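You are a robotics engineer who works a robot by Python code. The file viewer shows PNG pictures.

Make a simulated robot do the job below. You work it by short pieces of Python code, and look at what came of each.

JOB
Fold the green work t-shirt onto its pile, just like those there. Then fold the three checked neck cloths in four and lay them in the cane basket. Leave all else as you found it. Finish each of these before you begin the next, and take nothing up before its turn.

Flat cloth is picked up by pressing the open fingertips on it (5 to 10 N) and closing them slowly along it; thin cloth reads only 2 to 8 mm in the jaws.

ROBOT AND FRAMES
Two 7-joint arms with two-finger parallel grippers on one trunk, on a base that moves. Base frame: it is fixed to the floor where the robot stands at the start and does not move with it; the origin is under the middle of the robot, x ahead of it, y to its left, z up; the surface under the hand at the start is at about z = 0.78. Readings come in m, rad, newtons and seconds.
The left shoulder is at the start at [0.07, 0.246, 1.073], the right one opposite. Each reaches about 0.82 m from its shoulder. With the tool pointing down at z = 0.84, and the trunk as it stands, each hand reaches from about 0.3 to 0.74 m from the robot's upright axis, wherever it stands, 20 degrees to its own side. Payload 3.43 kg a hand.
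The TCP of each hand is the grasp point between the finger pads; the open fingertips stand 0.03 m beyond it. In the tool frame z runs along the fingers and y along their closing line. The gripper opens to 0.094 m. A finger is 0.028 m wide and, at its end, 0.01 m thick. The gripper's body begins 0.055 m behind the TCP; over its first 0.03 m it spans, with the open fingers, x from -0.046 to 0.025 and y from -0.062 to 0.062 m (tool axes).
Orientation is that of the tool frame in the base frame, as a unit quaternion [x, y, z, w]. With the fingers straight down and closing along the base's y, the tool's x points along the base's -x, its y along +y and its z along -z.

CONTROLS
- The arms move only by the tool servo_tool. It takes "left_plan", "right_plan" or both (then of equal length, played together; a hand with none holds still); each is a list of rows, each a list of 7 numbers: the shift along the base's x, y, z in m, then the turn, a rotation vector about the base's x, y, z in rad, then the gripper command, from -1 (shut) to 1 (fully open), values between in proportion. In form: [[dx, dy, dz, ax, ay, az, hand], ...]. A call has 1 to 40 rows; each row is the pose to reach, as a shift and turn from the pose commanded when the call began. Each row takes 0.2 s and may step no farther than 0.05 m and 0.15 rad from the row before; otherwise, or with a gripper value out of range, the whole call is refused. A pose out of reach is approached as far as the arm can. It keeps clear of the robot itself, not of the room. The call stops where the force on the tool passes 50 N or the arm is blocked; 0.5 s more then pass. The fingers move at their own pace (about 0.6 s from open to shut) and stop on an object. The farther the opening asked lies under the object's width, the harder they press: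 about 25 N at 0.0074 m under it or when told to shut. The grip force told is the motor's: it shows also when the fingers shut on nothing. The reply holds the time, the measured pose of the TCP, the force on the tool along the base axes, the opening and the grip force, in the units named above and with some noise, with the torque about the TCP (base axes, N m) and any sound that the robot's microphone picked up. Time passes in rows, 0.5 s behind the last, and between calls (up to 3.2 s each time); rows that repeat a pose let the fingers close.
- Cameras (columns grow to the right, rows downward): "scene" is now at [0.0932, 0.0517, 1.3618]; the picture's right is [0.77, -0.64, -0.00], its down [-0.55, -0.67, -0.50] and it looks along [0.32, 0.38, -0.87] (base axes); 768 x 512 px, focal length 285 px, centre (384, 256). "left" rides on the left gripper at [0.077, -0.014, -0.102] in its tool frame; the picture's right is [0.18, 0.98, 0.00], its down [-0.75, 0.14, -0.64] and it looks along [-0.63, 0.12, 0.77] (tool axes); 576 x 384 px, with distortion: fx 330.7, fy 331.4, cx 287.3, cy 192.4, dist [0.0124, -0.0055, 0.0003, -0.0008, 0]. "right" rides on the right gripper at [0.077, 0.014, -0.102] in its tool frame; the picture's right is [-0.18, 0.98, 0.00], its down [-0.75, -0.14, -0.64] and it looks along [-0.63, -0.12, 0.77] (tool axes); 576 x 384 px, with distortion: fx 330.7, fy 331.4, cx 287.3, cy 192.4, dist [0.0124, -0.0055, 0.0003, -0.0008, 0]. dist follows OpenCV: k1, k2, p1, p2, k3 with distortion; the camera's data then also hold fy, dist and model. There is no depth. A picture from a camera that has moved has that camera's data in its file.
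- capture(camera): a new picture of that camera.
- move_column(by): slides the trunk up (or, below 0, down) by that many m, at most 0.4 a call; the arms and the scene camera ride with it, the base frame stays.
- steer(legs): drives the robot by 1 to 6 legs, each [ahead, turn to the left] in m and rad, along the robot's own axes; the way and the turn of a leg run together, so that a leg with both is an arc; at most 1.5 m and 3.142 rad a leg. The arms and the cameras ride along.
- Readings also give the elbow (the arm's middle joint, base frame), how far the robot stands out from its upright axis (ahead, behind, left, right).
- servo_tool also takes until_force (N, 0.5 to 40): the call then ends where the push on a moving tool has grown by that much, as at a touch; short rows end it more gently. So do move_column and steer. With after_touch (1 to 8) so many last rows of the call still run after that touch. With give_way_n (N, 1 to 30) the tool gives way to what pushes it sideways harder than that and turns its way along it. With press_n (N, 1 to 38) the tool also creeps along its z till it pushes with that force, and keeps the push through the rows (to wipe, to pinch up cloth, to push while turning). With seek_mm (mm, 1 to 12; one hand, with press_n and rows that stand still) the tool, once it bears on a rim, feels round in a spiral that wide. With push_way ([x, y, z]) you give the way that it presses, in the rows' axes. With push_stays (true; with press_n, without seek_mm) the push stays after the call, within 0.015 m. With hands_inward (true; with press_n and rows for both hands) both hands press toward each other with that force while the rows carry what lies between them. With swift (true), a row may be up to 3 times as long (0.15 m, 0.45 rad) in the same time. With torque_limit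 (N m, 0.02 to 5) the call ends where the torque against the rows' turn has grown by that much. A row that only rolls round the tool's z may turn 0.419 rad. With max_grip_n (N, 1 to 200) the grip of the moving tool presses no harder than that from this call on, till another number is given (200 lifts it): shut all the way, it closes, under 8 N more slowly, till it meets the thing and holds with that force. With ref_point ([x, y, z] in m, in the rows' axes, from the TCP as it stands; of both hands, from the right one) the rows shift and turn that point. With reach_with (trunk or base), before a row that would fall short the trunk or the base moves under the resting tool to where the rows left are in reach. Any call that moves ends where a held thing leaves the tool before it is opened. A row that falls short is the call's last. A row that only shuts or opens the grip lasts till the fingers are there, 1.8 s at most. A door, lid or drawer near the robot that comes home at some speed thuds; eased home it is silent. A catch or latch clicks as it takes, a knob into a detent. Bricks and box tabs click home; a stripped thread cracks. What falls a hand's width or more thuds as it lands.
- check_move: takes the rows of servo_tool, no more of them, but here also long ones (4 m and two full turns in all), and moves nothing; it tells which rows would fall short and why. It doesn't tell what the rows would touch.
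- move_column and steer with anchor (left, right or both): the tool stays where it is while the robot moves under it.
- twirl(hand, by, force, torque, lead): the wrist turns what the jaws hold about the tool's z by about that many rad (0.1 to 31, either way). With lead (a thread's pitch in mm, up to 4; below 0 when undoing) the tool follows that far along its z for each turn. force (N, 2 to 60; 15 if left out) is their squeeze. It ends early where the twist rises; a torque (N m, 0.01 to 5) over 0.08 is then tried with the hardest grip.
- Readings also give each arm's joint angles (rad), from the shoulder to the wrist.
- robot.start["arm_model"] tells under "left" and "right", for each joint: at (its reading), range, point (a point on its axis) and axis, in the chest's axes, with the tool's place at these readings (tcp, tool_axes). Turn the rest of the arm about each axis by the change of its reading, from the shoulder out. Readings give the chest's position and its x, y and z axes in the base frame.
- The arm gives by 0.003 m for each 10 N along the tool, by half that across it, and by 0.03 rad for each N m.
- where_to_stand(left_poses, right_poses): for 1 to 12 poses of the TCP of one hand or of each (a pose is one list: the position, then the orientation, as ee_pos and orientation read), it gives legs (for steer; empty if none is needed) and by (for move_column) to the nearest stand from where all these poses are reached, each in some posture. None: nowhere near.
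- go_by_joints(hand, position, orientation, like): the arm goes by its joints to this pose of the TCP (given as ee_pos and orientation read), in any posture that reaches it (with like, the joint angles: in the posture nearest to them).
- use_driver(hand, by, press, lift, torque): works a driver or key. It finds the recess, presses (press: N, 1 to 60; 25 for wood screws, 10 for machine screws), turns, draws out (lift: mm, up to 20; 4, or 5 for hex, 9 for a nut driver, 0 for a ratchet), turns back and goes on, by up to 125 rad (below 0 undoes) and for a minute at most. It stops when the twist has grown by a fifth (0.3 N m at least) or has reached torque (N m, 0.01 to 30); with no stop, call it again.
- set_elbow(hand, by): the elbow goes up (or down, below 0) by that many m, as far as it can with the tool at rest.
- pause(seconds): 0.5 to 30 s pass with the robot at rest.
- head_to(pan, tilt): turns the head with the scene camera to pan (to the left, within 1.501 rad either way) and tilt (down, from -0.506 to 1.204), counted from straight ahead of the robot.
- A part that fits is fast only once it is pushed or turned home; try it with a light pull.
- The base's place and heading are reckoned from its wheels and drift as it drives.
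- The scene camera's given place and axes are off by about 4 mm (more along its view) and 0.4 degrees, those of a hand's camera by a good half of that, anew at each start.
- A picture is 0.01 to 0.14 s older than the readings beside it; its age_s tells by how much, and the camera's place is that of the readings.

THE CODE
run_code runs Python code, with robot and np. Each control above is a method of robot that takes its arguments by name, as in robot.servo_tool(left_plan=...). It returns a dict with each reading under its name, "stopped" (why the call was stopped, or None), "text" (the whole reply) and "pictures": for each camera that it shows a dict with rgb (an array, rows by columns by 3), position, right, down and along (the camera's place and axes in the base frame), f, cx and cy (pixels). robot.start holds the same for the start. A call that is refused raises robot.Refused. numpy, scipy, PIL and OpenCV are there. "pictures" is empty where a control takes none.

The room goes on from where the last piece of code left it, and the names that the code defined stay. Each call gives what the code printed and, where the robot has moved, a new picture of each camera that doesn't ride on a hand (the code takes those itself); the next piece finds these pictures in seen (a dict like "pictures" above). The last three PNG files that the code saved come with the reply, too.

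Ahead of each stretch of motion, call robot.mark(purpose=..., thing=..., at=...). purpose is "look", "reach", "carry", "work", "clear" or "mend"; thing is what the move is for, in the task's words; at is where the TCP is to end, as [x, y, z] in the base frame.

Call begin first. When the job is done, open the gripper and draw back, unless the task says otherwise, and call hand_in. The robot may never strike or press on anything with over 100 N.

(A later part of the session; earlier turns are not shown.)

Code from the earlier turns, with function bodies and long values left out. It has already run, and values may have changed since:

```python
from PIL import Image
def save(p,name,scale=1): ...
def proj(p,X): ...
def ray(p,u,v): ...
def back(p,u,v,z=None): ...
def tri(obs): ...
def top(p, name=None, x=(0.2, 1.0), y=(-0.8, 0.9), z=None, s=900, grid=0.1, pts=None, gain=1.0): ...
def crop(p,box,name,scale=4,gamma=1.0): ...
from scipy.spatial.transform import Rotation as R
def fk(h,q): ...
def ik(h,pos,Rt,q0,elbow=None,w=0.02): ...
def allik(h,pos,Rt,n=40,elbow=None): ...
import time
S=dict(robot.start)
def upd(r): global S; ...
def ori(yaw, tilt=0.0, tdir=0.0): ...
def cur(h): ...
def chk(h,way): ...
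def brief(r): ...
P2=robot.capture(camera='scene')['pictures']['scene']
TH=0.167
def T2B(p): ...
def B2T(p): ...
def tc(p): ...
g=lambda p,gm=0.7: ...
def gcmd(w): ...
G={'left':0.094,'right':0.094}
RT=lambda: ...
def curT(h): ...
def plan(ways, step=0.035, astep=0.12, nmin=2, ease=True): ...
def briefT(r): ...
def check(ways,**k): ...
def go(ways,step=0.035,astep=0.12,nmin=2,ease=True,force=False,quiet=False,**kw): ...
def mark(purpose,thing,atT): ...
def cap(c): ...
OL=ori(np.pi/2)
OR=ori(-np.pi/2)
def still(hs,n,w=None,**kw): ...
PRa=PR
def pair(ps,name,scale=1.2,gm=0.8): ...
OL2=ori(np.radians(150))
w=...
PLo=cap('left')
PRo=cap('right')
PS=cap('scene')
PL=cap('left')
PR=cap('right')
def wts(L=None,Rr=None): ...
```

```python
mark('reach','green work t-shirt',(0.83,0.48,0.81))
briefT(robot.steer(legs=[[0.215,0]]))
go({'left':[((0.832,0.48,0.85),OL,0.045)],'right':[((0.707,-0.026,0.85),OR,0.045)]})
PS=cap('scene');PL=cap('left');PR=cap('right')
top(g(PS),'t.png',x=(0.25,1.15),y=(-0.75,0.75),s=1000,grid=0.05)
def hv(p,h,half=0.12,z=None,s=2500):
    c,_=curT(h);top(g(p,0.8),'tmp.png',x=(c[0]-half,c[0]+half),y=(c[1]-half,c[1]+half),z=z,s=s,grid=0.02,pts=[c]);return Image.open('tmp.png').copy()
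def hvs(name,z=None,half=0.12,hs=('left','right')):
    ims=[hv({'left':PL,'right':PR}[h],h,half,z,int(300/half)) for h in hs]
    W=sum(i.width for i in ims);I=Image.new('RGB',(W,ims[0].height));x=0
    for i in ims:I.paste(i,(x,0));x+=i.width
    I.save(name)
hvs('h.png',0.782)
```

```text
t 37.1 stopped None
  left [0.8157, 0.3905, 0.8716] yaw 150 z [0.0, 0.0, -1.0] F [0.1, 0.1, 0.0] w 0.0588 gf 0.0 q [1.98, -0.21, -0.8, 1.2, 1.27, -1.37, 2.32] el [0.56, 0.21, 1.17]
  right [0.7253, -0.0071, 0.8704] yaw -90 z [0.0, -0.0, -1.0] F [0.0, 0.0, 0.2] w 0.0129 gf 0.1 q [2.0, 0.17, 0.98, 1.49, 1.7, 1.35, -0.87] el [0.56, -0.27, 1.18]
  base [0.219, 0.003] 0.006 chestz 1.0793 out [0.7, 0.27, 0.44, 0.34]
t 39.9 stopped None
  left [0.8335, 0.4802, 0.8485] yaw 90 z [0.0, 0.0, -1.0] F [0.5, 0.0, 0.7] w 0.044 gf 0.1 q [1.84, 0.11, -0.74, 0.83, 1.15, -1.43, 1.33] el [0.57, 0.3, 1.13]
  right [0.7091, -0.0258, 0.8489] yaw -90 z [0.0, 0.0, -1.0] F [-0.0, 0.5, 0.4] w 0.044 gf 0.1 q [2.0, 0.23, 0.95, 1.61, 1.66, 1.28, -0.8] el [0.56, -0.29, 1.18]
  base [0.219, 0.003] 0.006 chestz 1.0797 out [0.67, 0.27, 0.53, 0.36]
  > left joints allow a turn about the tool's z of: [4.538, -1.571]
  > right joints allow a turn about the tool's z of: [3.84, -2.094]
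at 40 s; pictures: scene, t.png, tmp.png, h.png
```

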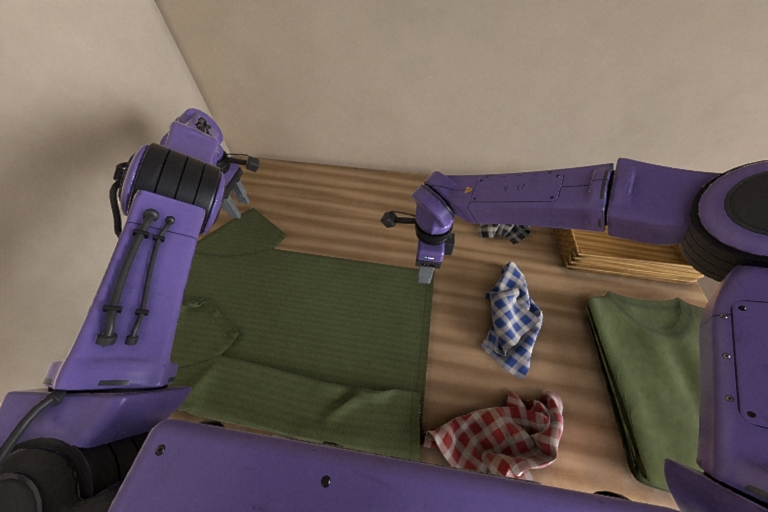

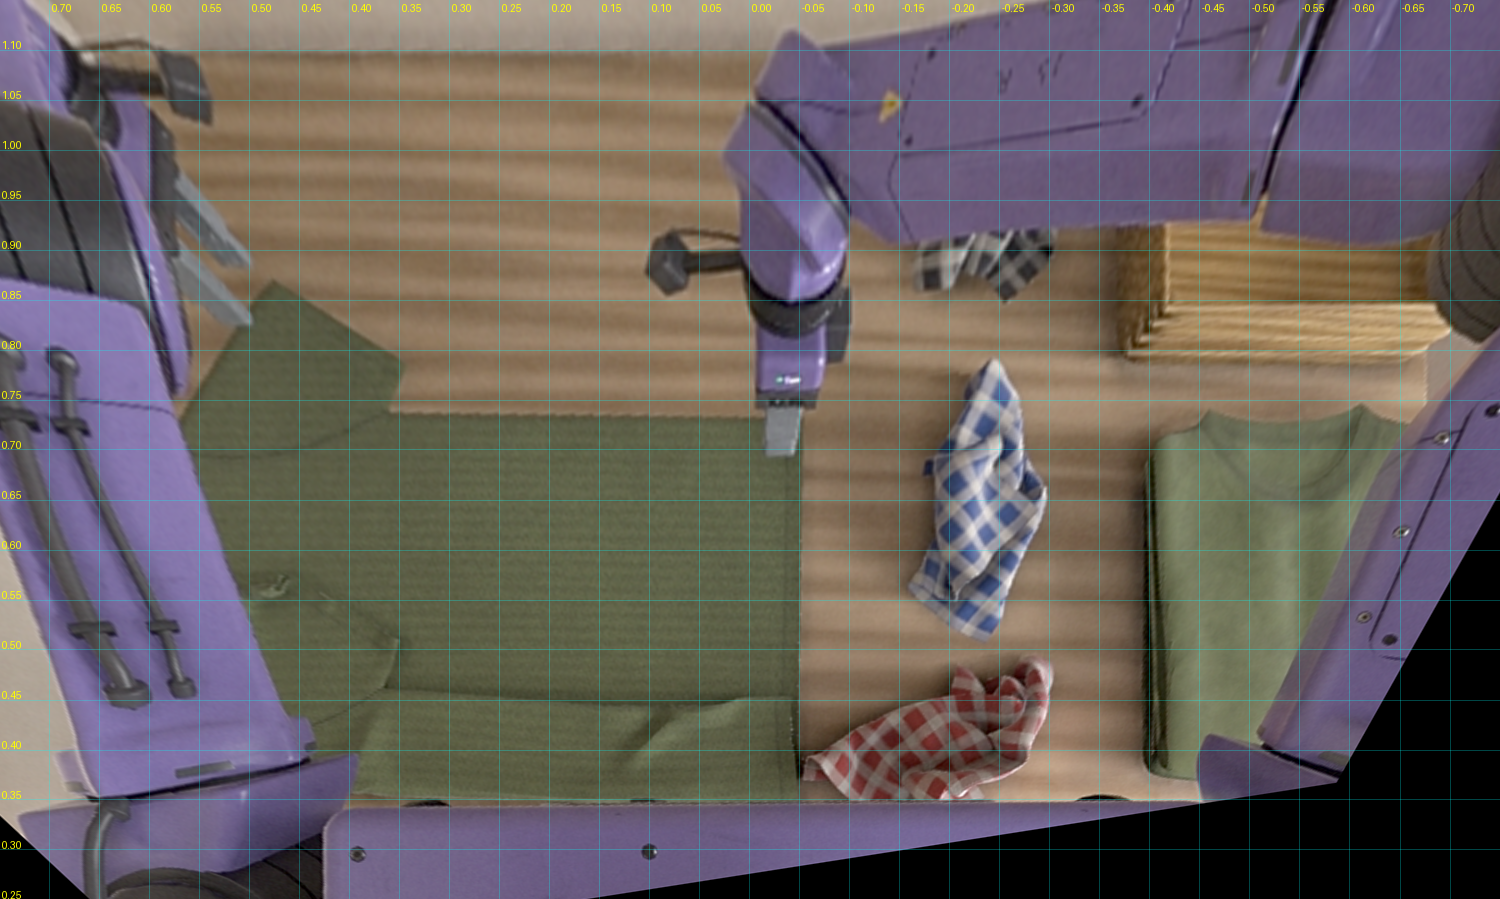

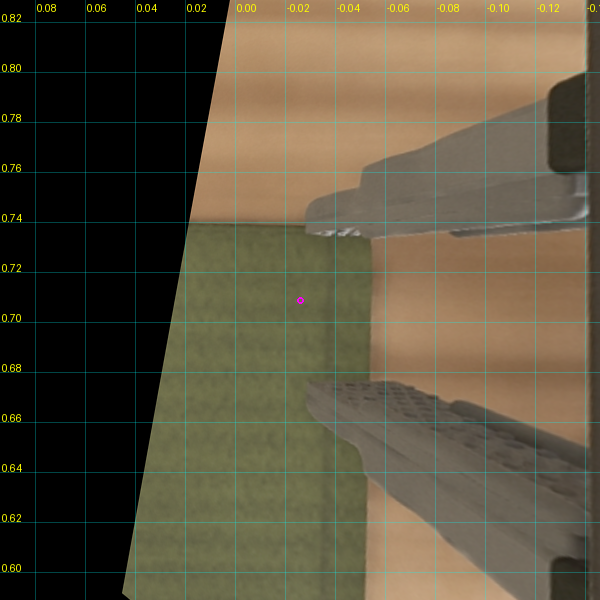

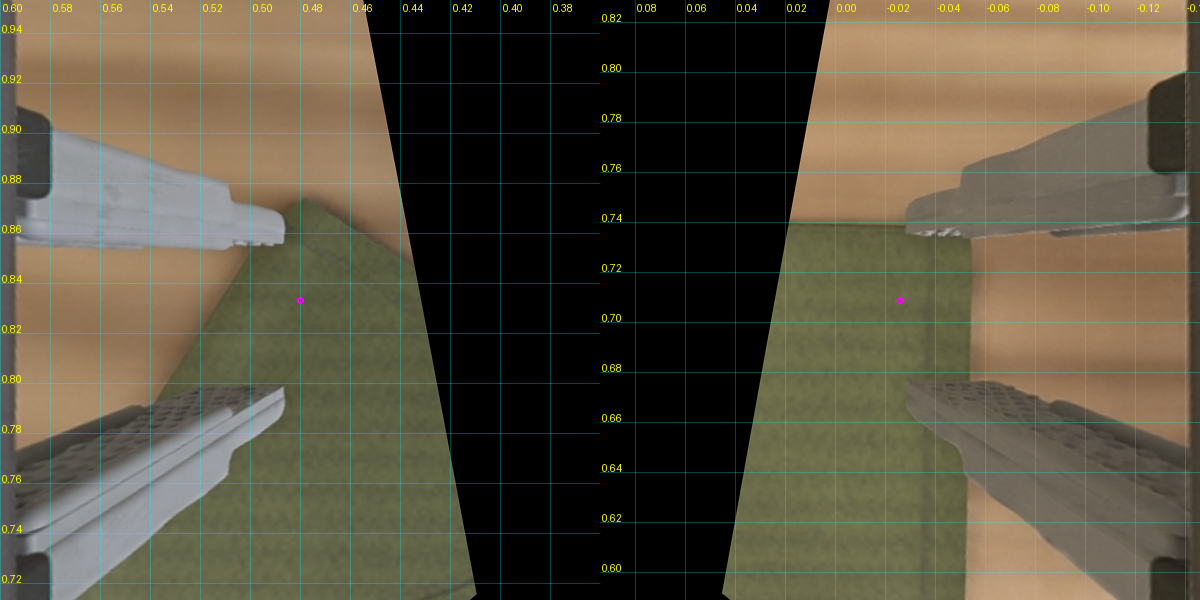

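```python
def hvs(name,z=None,half=0.12,hs=('left','right')):
    ims=[]
    for h in hs:
        c,_=curT(h);p={'left':PL,'right':PR}[h]
        top(g(p,0.8),'/tmp/tmp.png',x=(c[0]-half,c[0]+half),y=(c[1]-half,c[1]+half),z=z,s=int(300/half),grid=0.02,pts=[c]);ims.append(Image.open('/tmp/tmp.png').copy())
    W=sum(i.width for i in ims);I=Image.new('RGB',(W,ims[0].height));x=0
    for i in ims:I.paste(i,(x,0));x+=i.width
    I.save(name)
go({'left':[((0.835,0.478,0.817),)],'right':[((0.709,-0.03,0.817),)]},ease=False,step=0.018,quiet=True)
still(['left','right'],4,press_n=7)
still(['left','right'],5,w=0.0,press_n=7,max_grip_n=10)
PS=cap('scene');PL=cap('left');PR=cap('right')
top(g(PS),'t.png',x=(0.3,0.95),y=(-0.2,0.7),s=1500,grid=0.05)
pair([PL,PR],'h.png')
```

```text
t 42.1 stopped None
  left [0.8349, 0.4778, 0.8122] yaw 90 z [0.0, 0.0, -1.0] F [1.0, 0.5, 7.2] w 0.044 gf 0.0 q [1.76, 0.13, -0.72, 0.78, 1.14, -1.38, 1.32] el [0.57, 0.3, 1.11]
  right [0.7085, -0.0307, 0.8125] yaw -90 z [0.0, -0.0, -1.0] F [0.9, 0.7, 7.9] w 0.0437 gf 0.1 q [1.93, 0.22, 0.92, 1.6, 1.63, 1.21, -0.76] el [0.56, -0.29, 1.16]
  base [0.219, 0.003] 0.006 chestz 1.0799 out [0.67, 0.27, 0.53, 0.36]
  > left joints allow a turn about the tool's z of: [4.538, -1.571]
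  > right joints allow a turn about the tool's z of: [3.84, -2.094]
t 45.9 stopped None
  left [0.8346, 0.4775, 0.8123] yaw 90 z [-0.0, 0.0, -1.0] F [-1.2, 0.4, 5.7] w 0.0048 gf 10.1 q [1.76, 0.13, -0.72, 0.77, 1.13, -1.38, 1.33] el [0.57, 0.3, 1.11]
  right [0.7078, -0.0302, 0.8126] yaw -90 z [-0.0, 0.0, -1.0] F [-0.6, 0.0, 5.6] w 0.0052 gf 10.3 q [1.92, 0.22, 0.92, 1.59, 1.63, 1.22, -0.76] el [0.56, -0.29, 1.16]
  base [0.219, 0.003] 0.006 chestz 1.0797 out [0.67, 0.27, 0.53, 0.36]
  > left joints allow a turn about the tool's z of: [4.538, -1.571]
  > right joints allow a turn about the tool's z of: [3.84, -2.094]
at 46 s; pictures: scene, t.png, h.png
```

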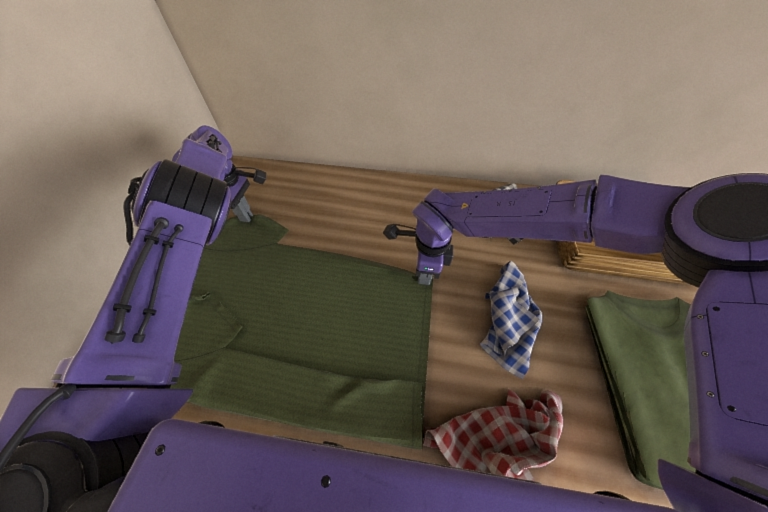

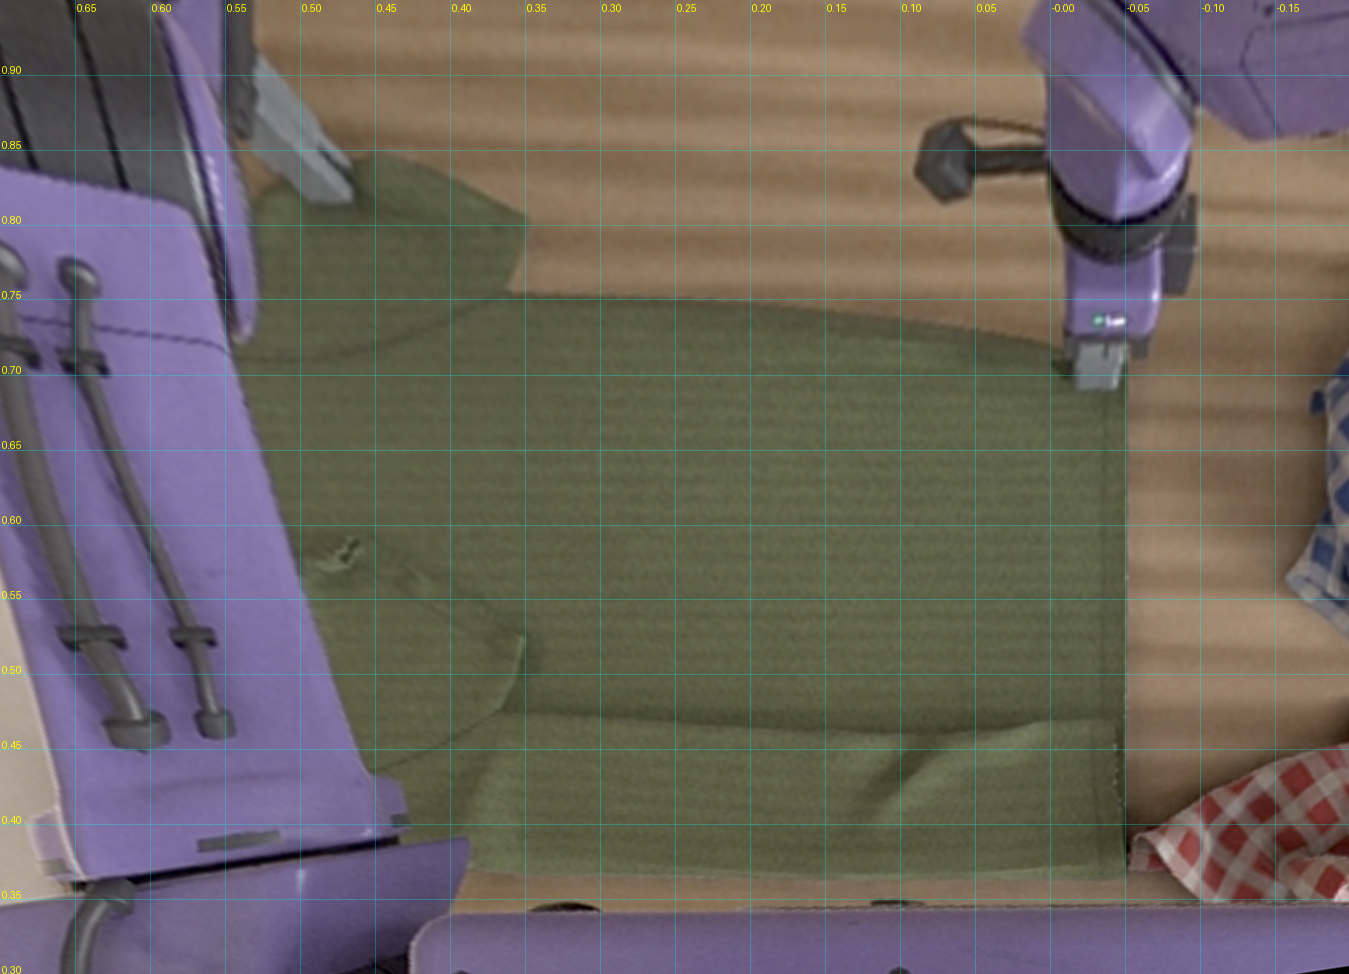

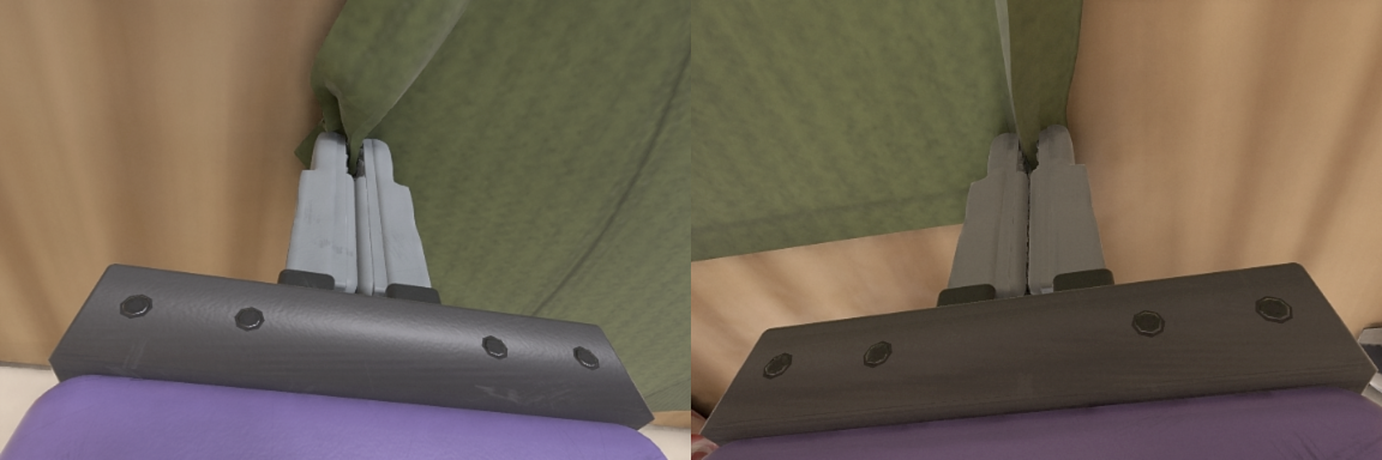

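```python
w={'left':[((0.805,0.478,0.87),),((0.73,0.478,0.94),),((0.63,0.478,0.965),),((0.53,0.478,0.91),),((0.472,0.478,0.835),)],
   'right':[((0.697,-0.03,0.834),),((0.67,-0.03,0.858),),((0.635,-0.029,0.866),),((0.598,-0.028,0.85),),((0.576,-0.028,0.826),)]}
mark('work','green work t-shirt',(0.472,0.478,0.835))
go(w,step=0.025)
PS=cap('scene');PL=cap('left');PR=cap('right')
top(g(PS),'t.png',x=(0.3,0.95),y=(-0.2,0.7),s=1500,grid=0.05)
pair([PL,PR],'h.png');hvs('v.png',0.785,0.16)
```

```text
t 50.9 stopped None
  left [0.4725, 0.4778, 0.8311] yaw 90 z [-0.0, 0.01, -1.0] F [0.9, -0.1, -0.1] w 0.0048 gf 10.6 q [2.48, 0.04, -0.89, 2.34, 1.19, -0.65, 0.01] el [0.48, 0.28, 1.29]
  right [0.577, -0.0276, 0.8228] yaw -90 z [-0.0, 0.0, -1.0] F [0.6, 0.4, 1.1] w 0.0052 gf 10.5 q [2.06, 0.3, 0.95, 2.08, 1.51, 1.12, -0.31] el [0.55, -0.31, 1.19]
  base [0.219, 0.003] 0.006 chestz 1.0797 out [0.42, 0.27, 0.53, 0.38]
  > left joints allow a turn about the tool's z of: [4.014, -2.967]
  > right joints allow a turn about the tool's z of: [3.316, -2.618]
at 51 s; pictures: scene, h.png, tmp.png, v.png
```

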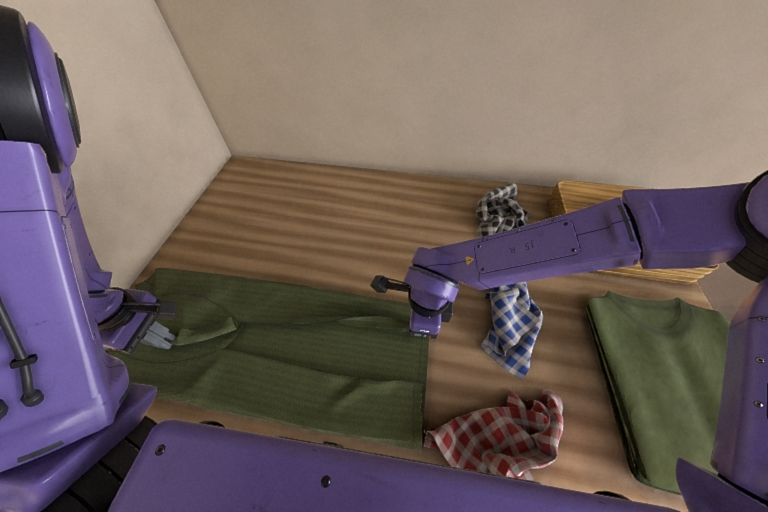

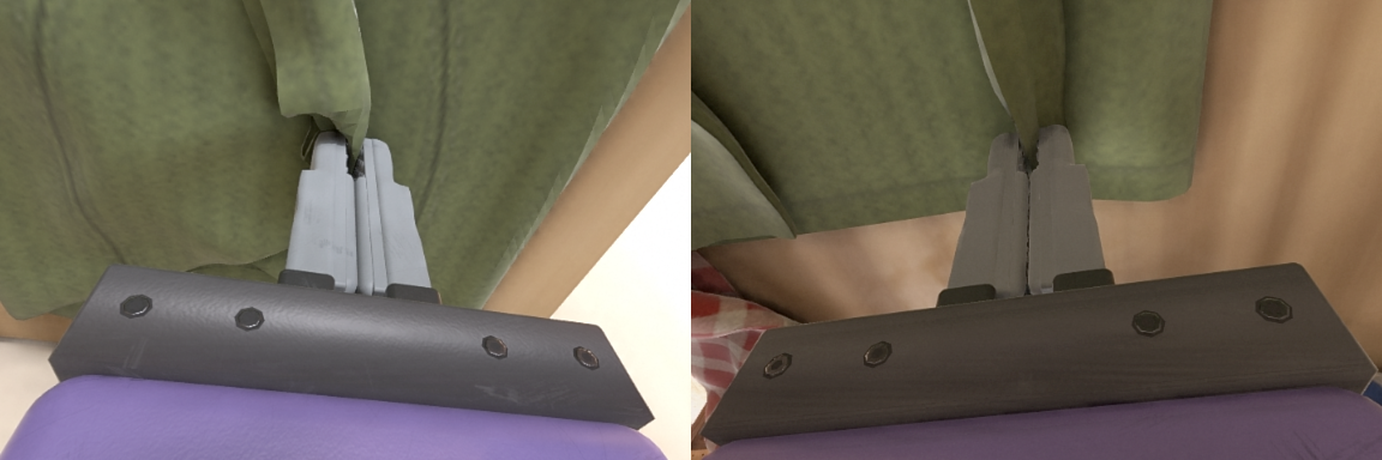

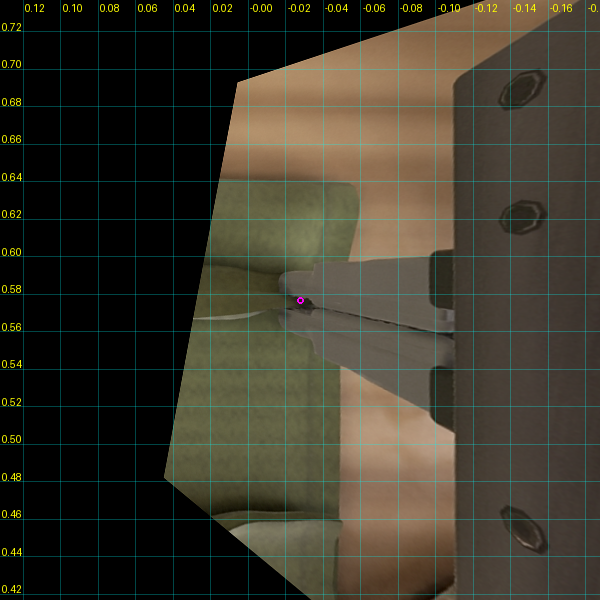

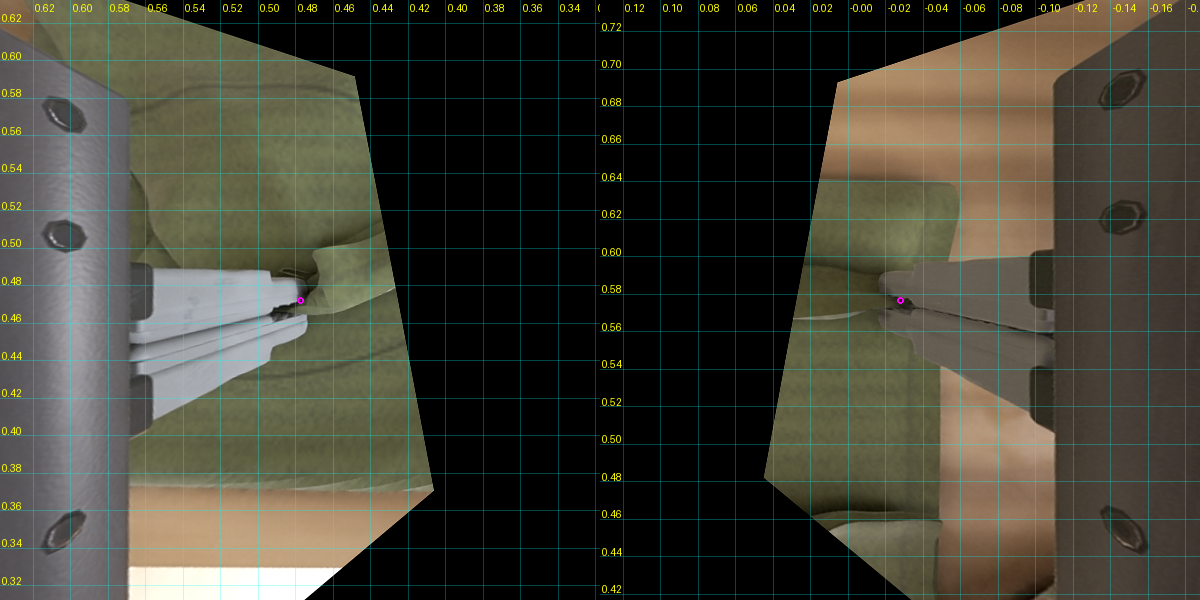

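```python
import io
def hvs(name,z=None,half=0.12,hs=('left','right')):
    ims=[]
    for h in hs:
        c,_=curT(h);p={'left':PL,'right':PR}[h]
        top(g(p,0.8),'/tmp/tmp.bmp',x=(c[0]-half,c[0]+half),y=(c[1]-half,c[1]+half),z=z,s=int(300/half),grid=0.02,pts=[c]);ims.append(Image.open('/tmp/tmp.bmp').copy())
    W=sum(i.width for i in ims);I=Image.new('RGB',(W,ims[0].height));x=0
    for i in ims:I.paste(i,(x,0));x+=i.width
    I.save(name)
top(g(PS),'t.png',x=(0.3,0.8),y=(-0.75,0.7),z=0.787,s=1100,grid=0.05)
print(tri([(tc(P2),580+0.0,221.0),(PS,608,292.5)]), tri([(tc(P2),641,225),(PS,676,298)]))
```

```text
(array([ 0.712754  , -0.42729736,  0.81111559]), [0.003638954370790923, 0.003638954370790744]) (array([ 0.7306093 , -0.58714508,  0.80039514]), [0.0008179742674986186, 0.0008179742674983974])
at 51 s; pictures: t.png
```

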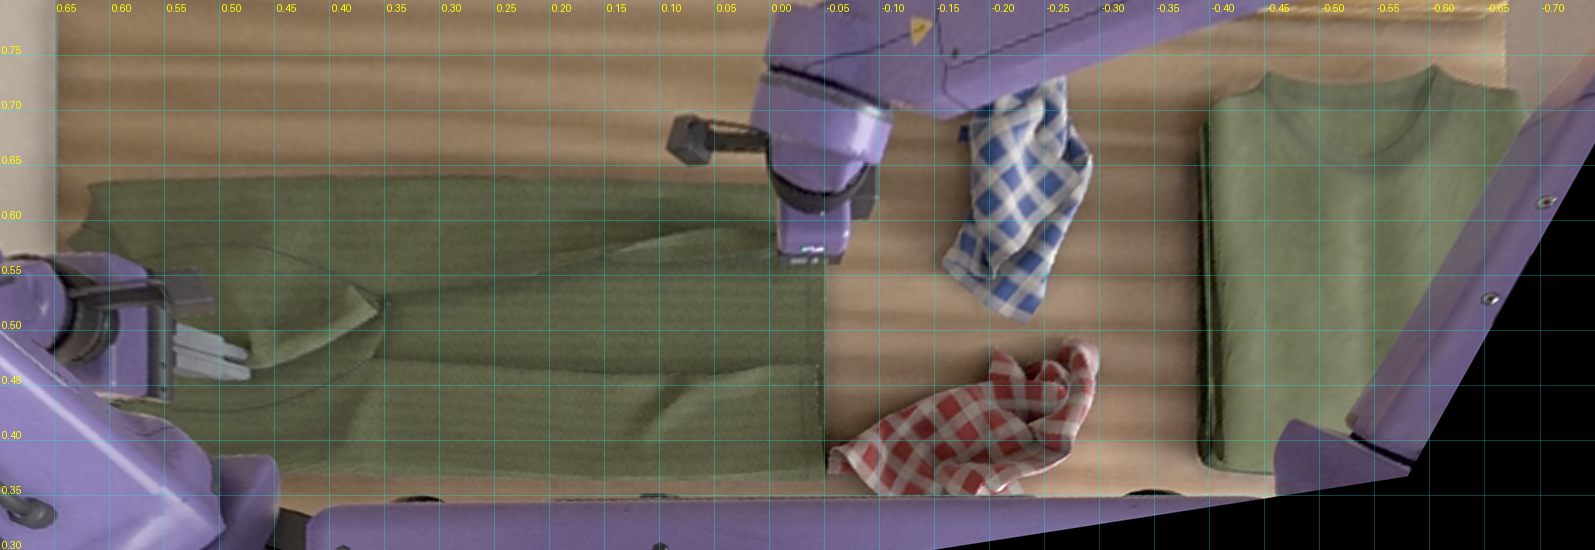

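```python
OL3=ori(np.radians(28))
wa={'left':[((0.478,0.476,0.862),ori(np.radians(80)),0.045),((0.535,0.45,0.865),ori(np.radians(40)),0.06),((0.55,0.445,0.827),OL3,0.06)],
    'right':[((0.58,-0.026,0.85),None,0.03),((0.605,-0.002,0.852),None,0.016),((0.61,0.0,0.825),None,0.014)]}
wb={'left':[((0.50,0.422,0.824),),((0.452,0.40,0.824),),((0.445,0.39,0.875),)],'right':[((0.56,0.0,0.82),),((0.51,0.0,0.82),),((0.495,0.0,0.875),)]}
print(check({h:wa[h]+wb[h] for h in wa}))
```

```text
16 rows: left hand would fall short: row 13, 14, 15, 16 (row 13: joint 4 at its end (1 is at the shoulder); short by 0.011 m and 0.0 rad; the last pose is in reach with the trunk moved by -0.15 m; with reach_with the robot looks for a place from which the rows are in reach)
at 54 s; pictures: scene
```

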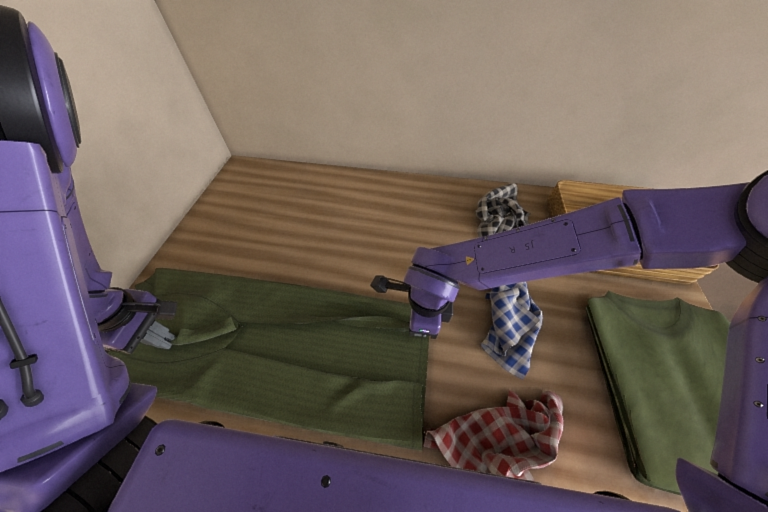

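```python
OL4=ori(np.radians(28),np.radians(18),np.radians(208))
wa={'left':[((0.478,0.476,0.862),ori(np.radians(80)),0.045),((0.54,0.452,0.865),ori(np.radians(40),np.radians(12),np.radians(208)),0.06),((0.558,0.449,0.83),OL4,0.06)],
    'right':[((0.58,-0.026,0.85),None,0.03),((0.605,-0.002,0.852),None,0.016),((0.61,0.0,0.825),None,0.014)]}
wb={'left':[((0.51,0.426,0.827),),((0.462,0.404,0.827),),((0.46,0.395,0.87),)],'right':[((0.56,0.0,0.82),),((0.51,0.0,0.82),),((0.495,0.0,0.875),)]}
print(check({h:wa[h]+wb[h] for h in wa}))
def stand():
    b=S['robot x, y, heading'];p=B2T([b[0],b[1],0]);return np.array([p[0],p[1],b[2]-TH])
def remap(st,ways,dz=0):
    s0=stand();Rz=R.from_rotvec([0,0,s0[2]-st[2]]);o={}
    for h,w in ways.items():
        o[h]=[]
        for it in w:
            it=list(it)+[None]*(3-len(it))
            p=Rz.apply(np.array(it[0])-[st[0],st[1],dz])+[s0[0],s0[1],0]
            o[h].append((p,None if it[1] is None else Rz*it[1],it[2]))
    return o
def chkrows(ways):
    pl={}
    for h,w in ways.items():
        p0,R0=curT(h);rows=[];Rl=R0
        for it in w:
            it=list(it)+[None]*(3-len(it))
            if it[1] is not None:Rl=it[1]
            rows.append([float(x) for x in list(T2B(np.array(it[0])-p0))+list((RT()*Rl*R0.inv()*RT().inv()).as_rotvec())]+[0.0])
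        pl[h+'_plan']=rows
    try:return robot.check_move(**pl)['text']
    except robot.Refused as e:return 'REFUSED '+str(e)
def halfpath(vf,oL,oR,uL=0.592,uR=0.412):
    vz=[(-0.02,0.87),(-0.02,0.815),(min(-0.05,vf-0.12),0.95),(vf-0.15,1.08),(vf,1.09),(vf+0.15,1.03),(vf+0.25,0.92),(vf+0.3,0.83)]
    return {'left':[((uL,v,z),oL) for v,z in vz],'right':[((uR,v,z),oR) for v,z in vz]}
t=time.time()
for st in[(0.1,0.15,np.radians(-20)),(0.1,0.15,0),(0.1,0.22,np.radians(-35)),(0.08,0.1,np.radians(-20))]:
    for yl,yr in[(180,0),(0,0)]:
        print(np.round(st,2),yl,yr,chkrows(remap(st,halfpath(0.03,ori(np.radians(yl-0.01)),ori(np.radians(yr)))))[:420])
print(time.time()-t)
```

```text
17 rows: every row is in reach
[ 0.1   0.15 -0.35] 180 0 left hand would fall short: row 1, 2, 3, 4, 5, 6, 7 (row 1: the arm would meet the robot's body; short by 0.217 m and 0.768 rad; another posture of the arm reaches the last pose; with reach_with the robot looks for a place from which the rows are in reach)
right hand would fall short: row 6, 7, 8 (row 6: the arm would meet the other arm; short by 0.087 m and 0.0 rad; no clear posture reaches the last pose from here; 
[ 0.1   0.15 -0.35] 0 0 left hand would fall short: row 4 (row 4: the arm would meet the robot's body; short by 0.011 m and 0.0 rad; another posture of the arm reaches the last pose; with reach_with the robot looks for a place from which the rows are in reach)
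right hand would fall short: row 7, 8 (row 7: the arm would meet the robot's body; short by 0.037 m and 0.0 rad; no clear posture reaches the last pose from here; it does with the too
[0.1  0.15 0.  ] 180 0 left hand would fall short: row 1, 2, 3, 4, 5, 6, 7, 8 (row 1: the arm would meet the robot's body; short by 0.319 m and 0.733 rad; another posture of the arm reaches the last pose; with reach_with the robot looks for a place from which the rows are in reach)
right hand would fall short: row 3, 6, 7 (row 3: joint 4 at its end (1 is at the shoulder); short by 0.105 m and 0.0 rad; another posture of the arm reaches the
[0.1  0.15 0.  ] 0 0 left hand would fall short: row 1, 3, 4, 5 (row 1: the arm would meet the robot's body; short by 0.012 m and 0.035 rad; another posture of the arm reaches the last pose; with reach_with the robot looks for a place from which the rows are in reach)
right hand would fall short: row 3 (row 3: joint 4 at its end (1 is at the shoulder); short by 0.105 m and 0.0 rad; another posture of the arm reaches the last pose; with r
[ 0.1   0.22 -0.61] 180 0 left hand would fall short: row 1, 2, 3, 4, 5, 6, 7 (row 1: the arm would meet the robot's body; short by 0.17 m and 0.768 rad; another posture of the arm reaches the last pose; with reach_with the robot looks for a place from which the rows are in reach)
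right hand would fall short: row 4, 5, 6, 7, 8 (row 4: joint 7 at its end (1 is at the shoulder); short by 0.129 m and 0.0 rad; no clear posture reaches the last po
[ 0.1   0.22 -0.61] 0 0 right hand would fall short: row 4, 5, 7, 8 (row 4: joint 7 at its end (1 is at the shoulder); short by 0.129 m and 0.0 rad; no clear posture reaches the last pose from here; it does with the tool turned by [0.367, 0.367, 0.0] rad about the base axes; with reach_with the robot looks for a place from which the rows are in reach)
[ 0.08  0.1  -0.35] 180 0 left hand would fall short: row 1, 2, 3, 4, 5, 6, 7, 8 (row 1: the arm would meet the robot's body; short by 0.17 m and 0.663 rad; another posture of the arm reaches the last pose; with reach_with the robot looks for a place from which the rows are in reach)
right hand would fall short: row 6, 7, 8 (row 6: the arm would meet the other arm; short by 0.131 m and 0.0 rad; no clear posture reaches the last pose from here
[ 0.08  0.1  -0.35] 0 0 right hand would fall short: row 7, 8 (row 7: the arm would meet the robot's body; short by 0.099 m and 0.0 rad; no clear posture reaches the last pose from here; with reach_with the robot looks for a place from which the rows are in reach)
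10.710021495819092
at 58 s; pictures: scene
```

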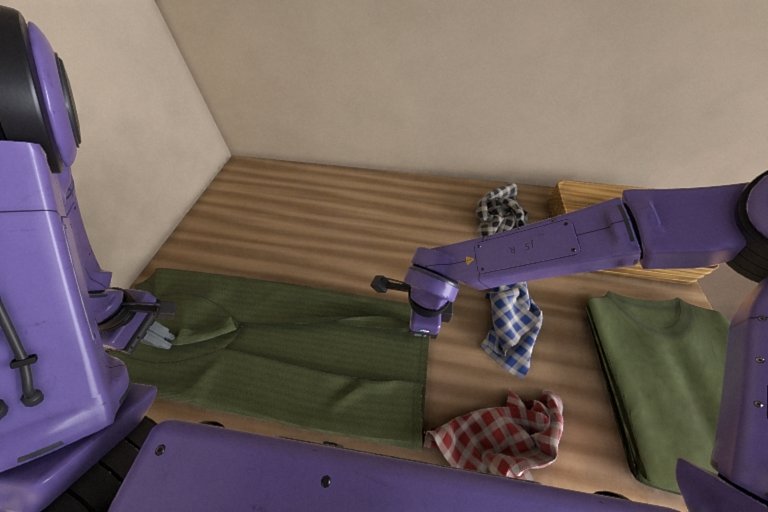

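```python
def opn(ws):
    r=robot.servo_tool(**{h+'_plan':[[0,0,0,0,0,0,gcmd(w)]] for h,w in ws.items()});G.update(ws);return upd(r)
mark('work','green work t-shirt',(0.46,0.395,0.87))
opn({'left':0.035,'right':0.03})
go(wa,quiet=True)
PLo=cap('left');PRo=cap('right')
go(wb,step=0.018)
PS=cap('scene');PL=cap('left');PR=cap('right')
top(g(PS),'t.png',x=(0.3,0.8),y=(-0.2,0.7),z=0.787,s=1600,grid=0.05)
pair([PLo,PRo],'o.png');pair([PL,PR],'h.png')
```

```text
t 64.1 stopped None
  left [0.4597, 0.3951, 0.8703] yaw 28 z [-0.27, -0.15, -0.95] F [0.1, 0.6, -0.4] w 0.0596 gf 0.0 q [2.6, -0.15, -0.74, 2.39, 0.81, -0.97, -0.41] el [0.45, 0.22, 1.31]
  right [0.495, -0.0005, 0.8754] yaw -90 z [0.0, 0.0, -1.0] F [0.1, -0.1, -0.7] w 0.0133 gf 0.1 q [2.17, 0.25, 1.14, 2.26, 1.57, 1.2, -0.11] el [0.53, -0.29, 1.23]
  base [0.219, 0.003] 0.006 chestz 1.079 out [0.38, 0.27, 0.48, 0.37]
  > left joints allow a turn about the tool's z of: [3.142, -1.222]
  > right joints allow a turn about the tool's z of: [3.142, -2.793]
at 64 s; pictures: scene, t.png, o.png, h.png
```

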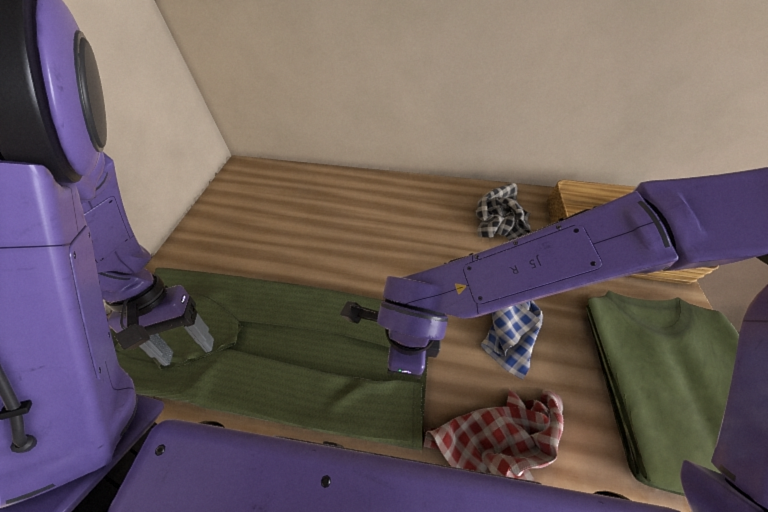

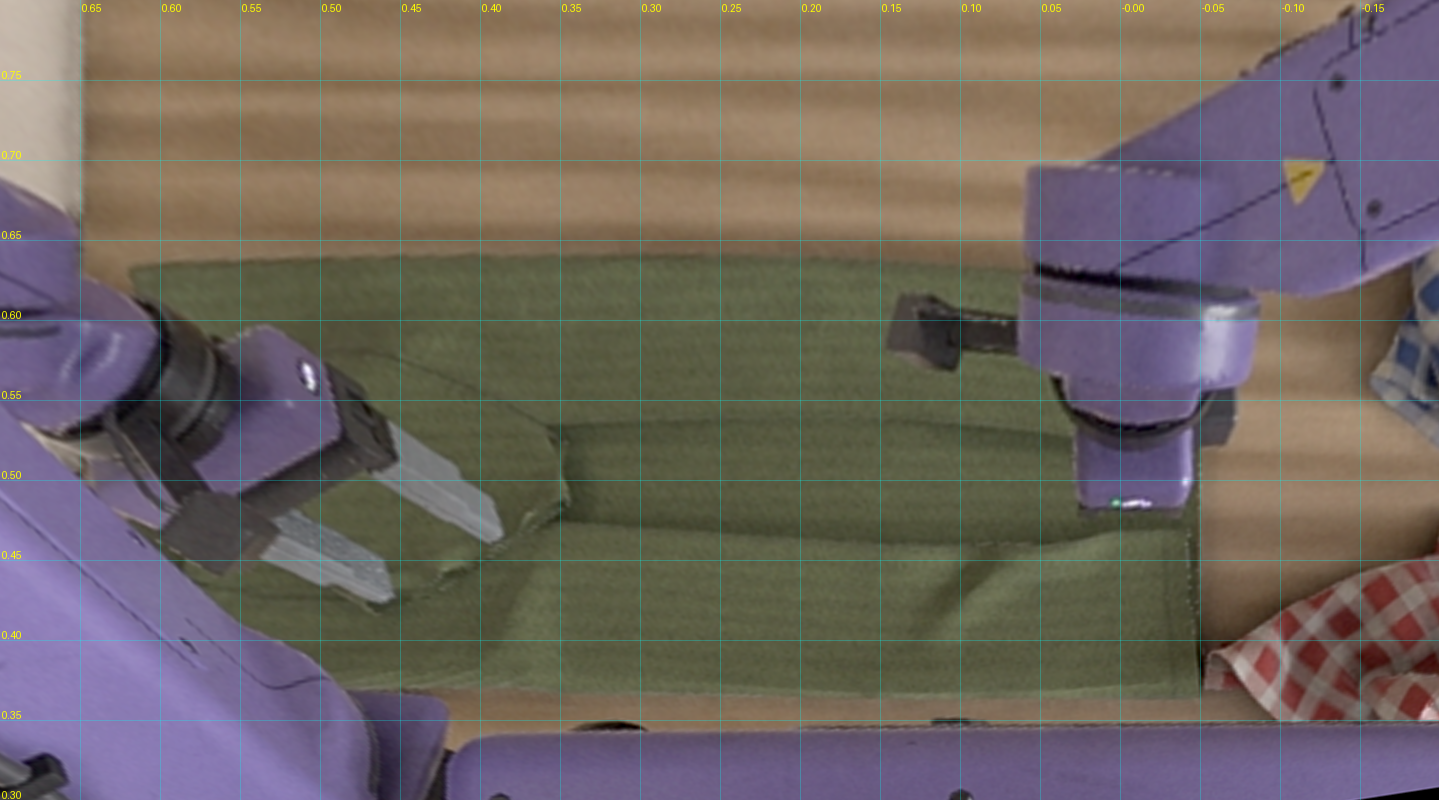

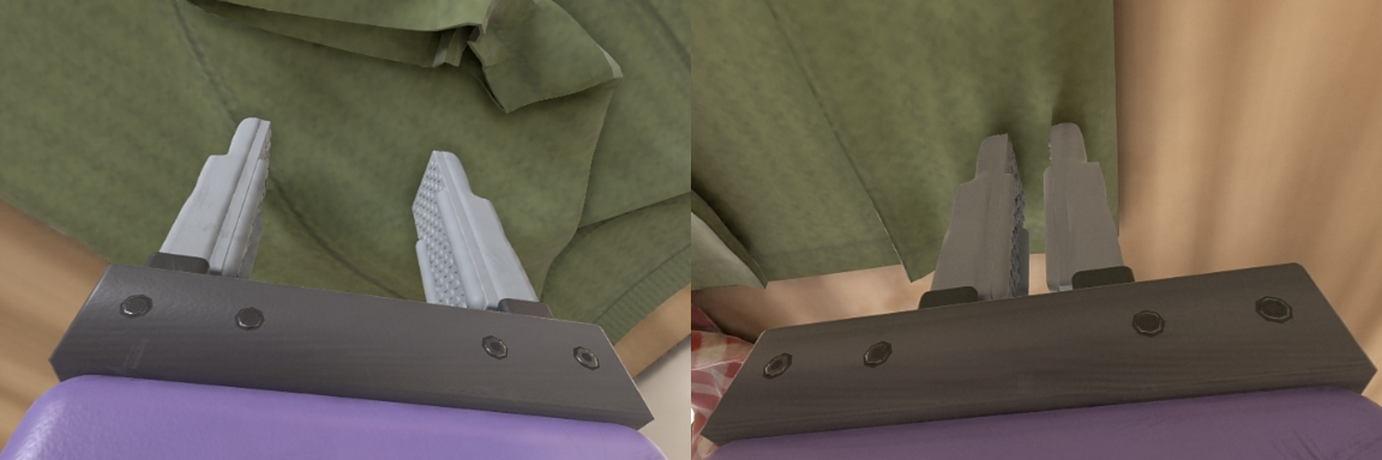

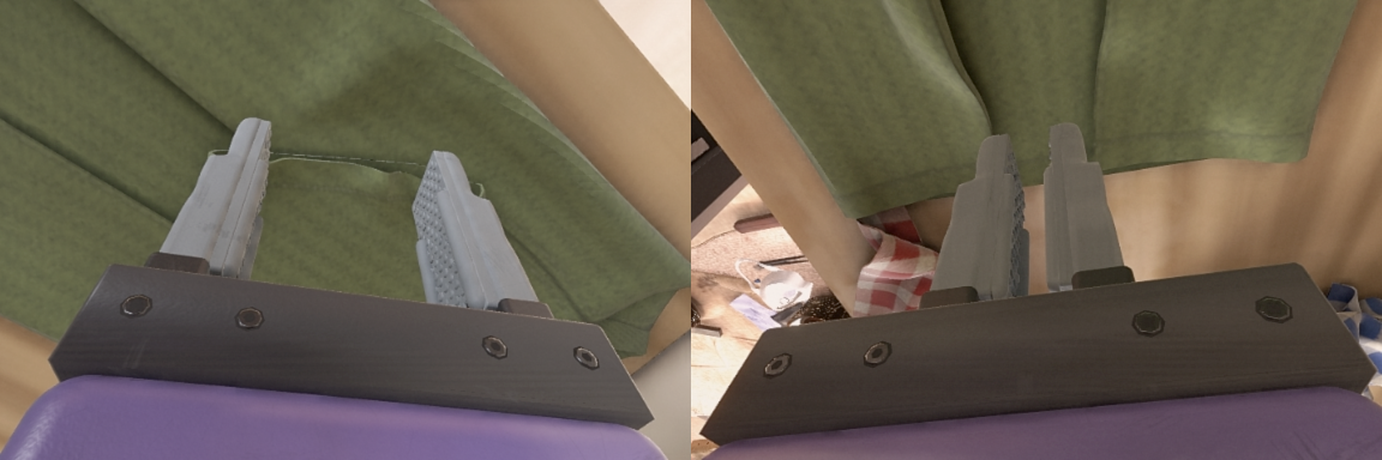

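```python
import re
def short(t):
    out=[]
    for l in t.split('\n'):
        m=re.match(r'(\w+) hand would fall short: row ([\d, ]+) \(row \d+: (.*?); short by (.*?) rad',l)
        out.append('%s[%s] %s %s'%(m.group(1)[0],m.group(2),m.group(3).replace('(1 is at the shoulder)','').replace('the arm would meet','hit'),m.group(4)) if m else l[:60])
    return ' | '.join(out)
D2R=np.pi/180
def halfpath(vf,tl,tr,uL=0.59,uR=0.415):
    vz=[(-0.02,0.87,0,0),(-0.02,0.815,0,0),(min(-0.02,vf-0.12),0.95,.6,0),(vf-0.14,1.07,1,0),(vf,1.08,.7,0.3),(vf+0.15,1.03,.3,0.8),(vf+0.25,0.92,0,.5),(vf+0.3,0.83,0,0)]
    return {'left':[((0.62,0.25,0.92),ori(0))]+[((uL,v,z),ori(0,tl*D2R*a,-60*D2R)) for v,z,a,b in vz],'right':[((0.42,-0.02,0.92),ori(-0.5))]+[((uR,v,z),ori(0,tr*D2R*b,70*D2R)) for v,z,a,b in vz]}
for u0 in(0.0,0.05):
  for v0,vf in[(0.1,0.03),(0.1,0.1),(0.15,0.1)]:
    for psi in(-15,0):
        print(u0,v0,vf,psi,short(chkrows(remap((u0,v0,psi*D2R),halfpath(vf,30,10)))))
```

```text
0.0 0.1 0.03 -15 r[8, 9] joint 2 at its end  0.062 m and 0.017
0.0 0.1 0.03 0 l[2, 3, 4, 5] hit the robot's body 0.04 m and 0.0 | r[9] hit the robot's body 0.033 m and 0.035
0.0 0.1 0.1 -15 r[7, 8, 9] hit the robot's body 0.02 m and 0.017
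0.0 0.1 0.1 0 l[2, 3] hit the robot's body 0.04 m and 0.0 | r[8, 9] hit the robot's body 0.036 m and 0.017
0.0 0.15 0.1 -15 r[8, 9] hit the robot's body 0.099 m and 0.035
0.0 0.15 0.1 0 l[2, 3, 4] hit the robot's body 0.102 m and 0.0 | r[9] joint 2 at its end  0.053 m and 0.052
0.05 0.1 0.03 -15 r[8, 9] joint 2 at its end  0.037 m and 0.017
0.05 0.1 0.03 0 r[9] joint 2 at its end  0.01 m and 0.0
0.05 0.1 0.1 -15 r[8, 9] hit the robot's body 0.149 m and 0.052
0.05 0.1 0.1 0 r[8, 9] joint 2 at its end  0.013 m and 0.0
0.05 0.15 0.1 -15 r[8, 9] hit the robot's body 0.073 m and 0.017
0.05 0.15 0.1 0 l[2, 3] hit the robot's body 0.057 m and 0.0 | r[9] joint 2 at its end  0.039 m and 0.035
at 64 s; pictures: scene
```

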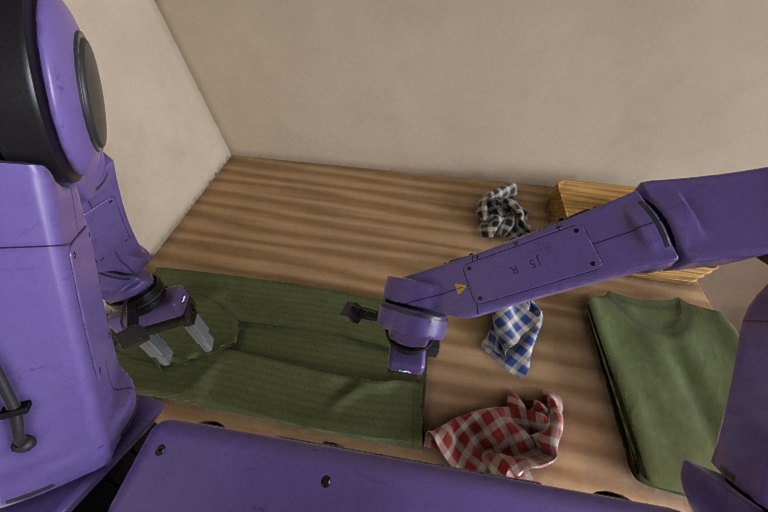

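```python
def halfpath(vf,tl,tr,uL=0.595,uR=0.42):
    vz=[(-0.016,0.87,0,0),(-0.016,0.812,0,0),(vf-0.12,0.93,.6,0),(vf-0.15,1.06,1,0),(vf,1.075,.7,0.3),(vf+0.15,1.03,.3,0.8),(vf+0.25,0.92,0,.5),(vf+0.3,0.835,0,0),(vf+0.3,0.815,0,0),(vf+0.2,1.0,0,0)]
    return {'left':[((0.62,0.25,0.92),ori(0))]+[((uL,v,z),ori(0,tl*D2R*a,-60*D2R)) for v,z,a,b in vz],'right':[((0.42,-0.02,0.92),ori(-0.5))]+[((uR,v,z),ori(0,tr*D2R*b,70*D2R)) for v,z,a,b in vz]}
for st in[(0.07,0.1,0),(0.09,0.1,0),(0.07,0.12,0),(0.07,0.1,4),(0.09,0.12,0),(0.09,0.1,5),(0.11,0.1,5),(0.09,0.07,5)]:
    for vf in(0.0,0.03):
        print(st,vf,short(chkrows(remap((st[0],st[1],st[2]*D2R),halfpath(vf,35,10)))))
```

```text
(0.07, 0.1, 0) 0.0 every row is in reach
(0.07, 0.1, 0) 0.03 r[9, 10] joint 2 at its end  0.008 m and 0.0
(0.09, 0.1, 0) 0.0 every row is in reach
(0.09, 0.1, 0) 0.03 r[9, 10] joint 2 at its end  0.006 m and 0.0
(0.07, 0.12, 0) 0.0 l[2] hit the robot's body 0.011 m and 0.0
(0.07, 0.12, 0) 0.03 l[2] hit the robot's body 0.011 m and 0.0
(0.07, 0.1, 4) 0.0 l[2] hit the robot's body 0.023 m and 0.0
(0.07, 0.1, 4) 0.03 l[2] hit the robot's body 0.023 m and 0.0
(0.09, 0.12, 0) 0.0 l[2] hit the robot's body 0.018 m and 0.0
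(0.09, 0.12, 0) 0.03 l[2] hit the robot's body 0.018 m and 0.0
(0.09, 0.1, 5) 0.0 l[2] hit the robot's body 0.042 m and 0.0 | r[4, 5] joint 4 at its end  0.077 m and 0.0
(0.09, 0.1, 5) 0.03 l[2] hit the robot's body 0.042 m and 0.0 | r[4] joint 4 at its end  0.023 m and 0.0
(0.11, 0.1, 5) 0.0 l[2] hit the robot's body 0.033 m and 0.0 | r[4, 5, 6] joint 4 at its end  0.129 m and 0.0
(0.11, 0.1, 5) 0.03 l[2, 6] hit the robot's body 0.033 m and 0.0 | r[4, 5, 6] joint 4 at its end  0.111 m and 0.0
(0.09, 0.07, 5) 0.0 every row is in reach
(0.09, 0.07, 5) 0.03 r[9, 10] joint 2 at its end  0.008 m and 0.0
at 64 s; pictures: scene
```

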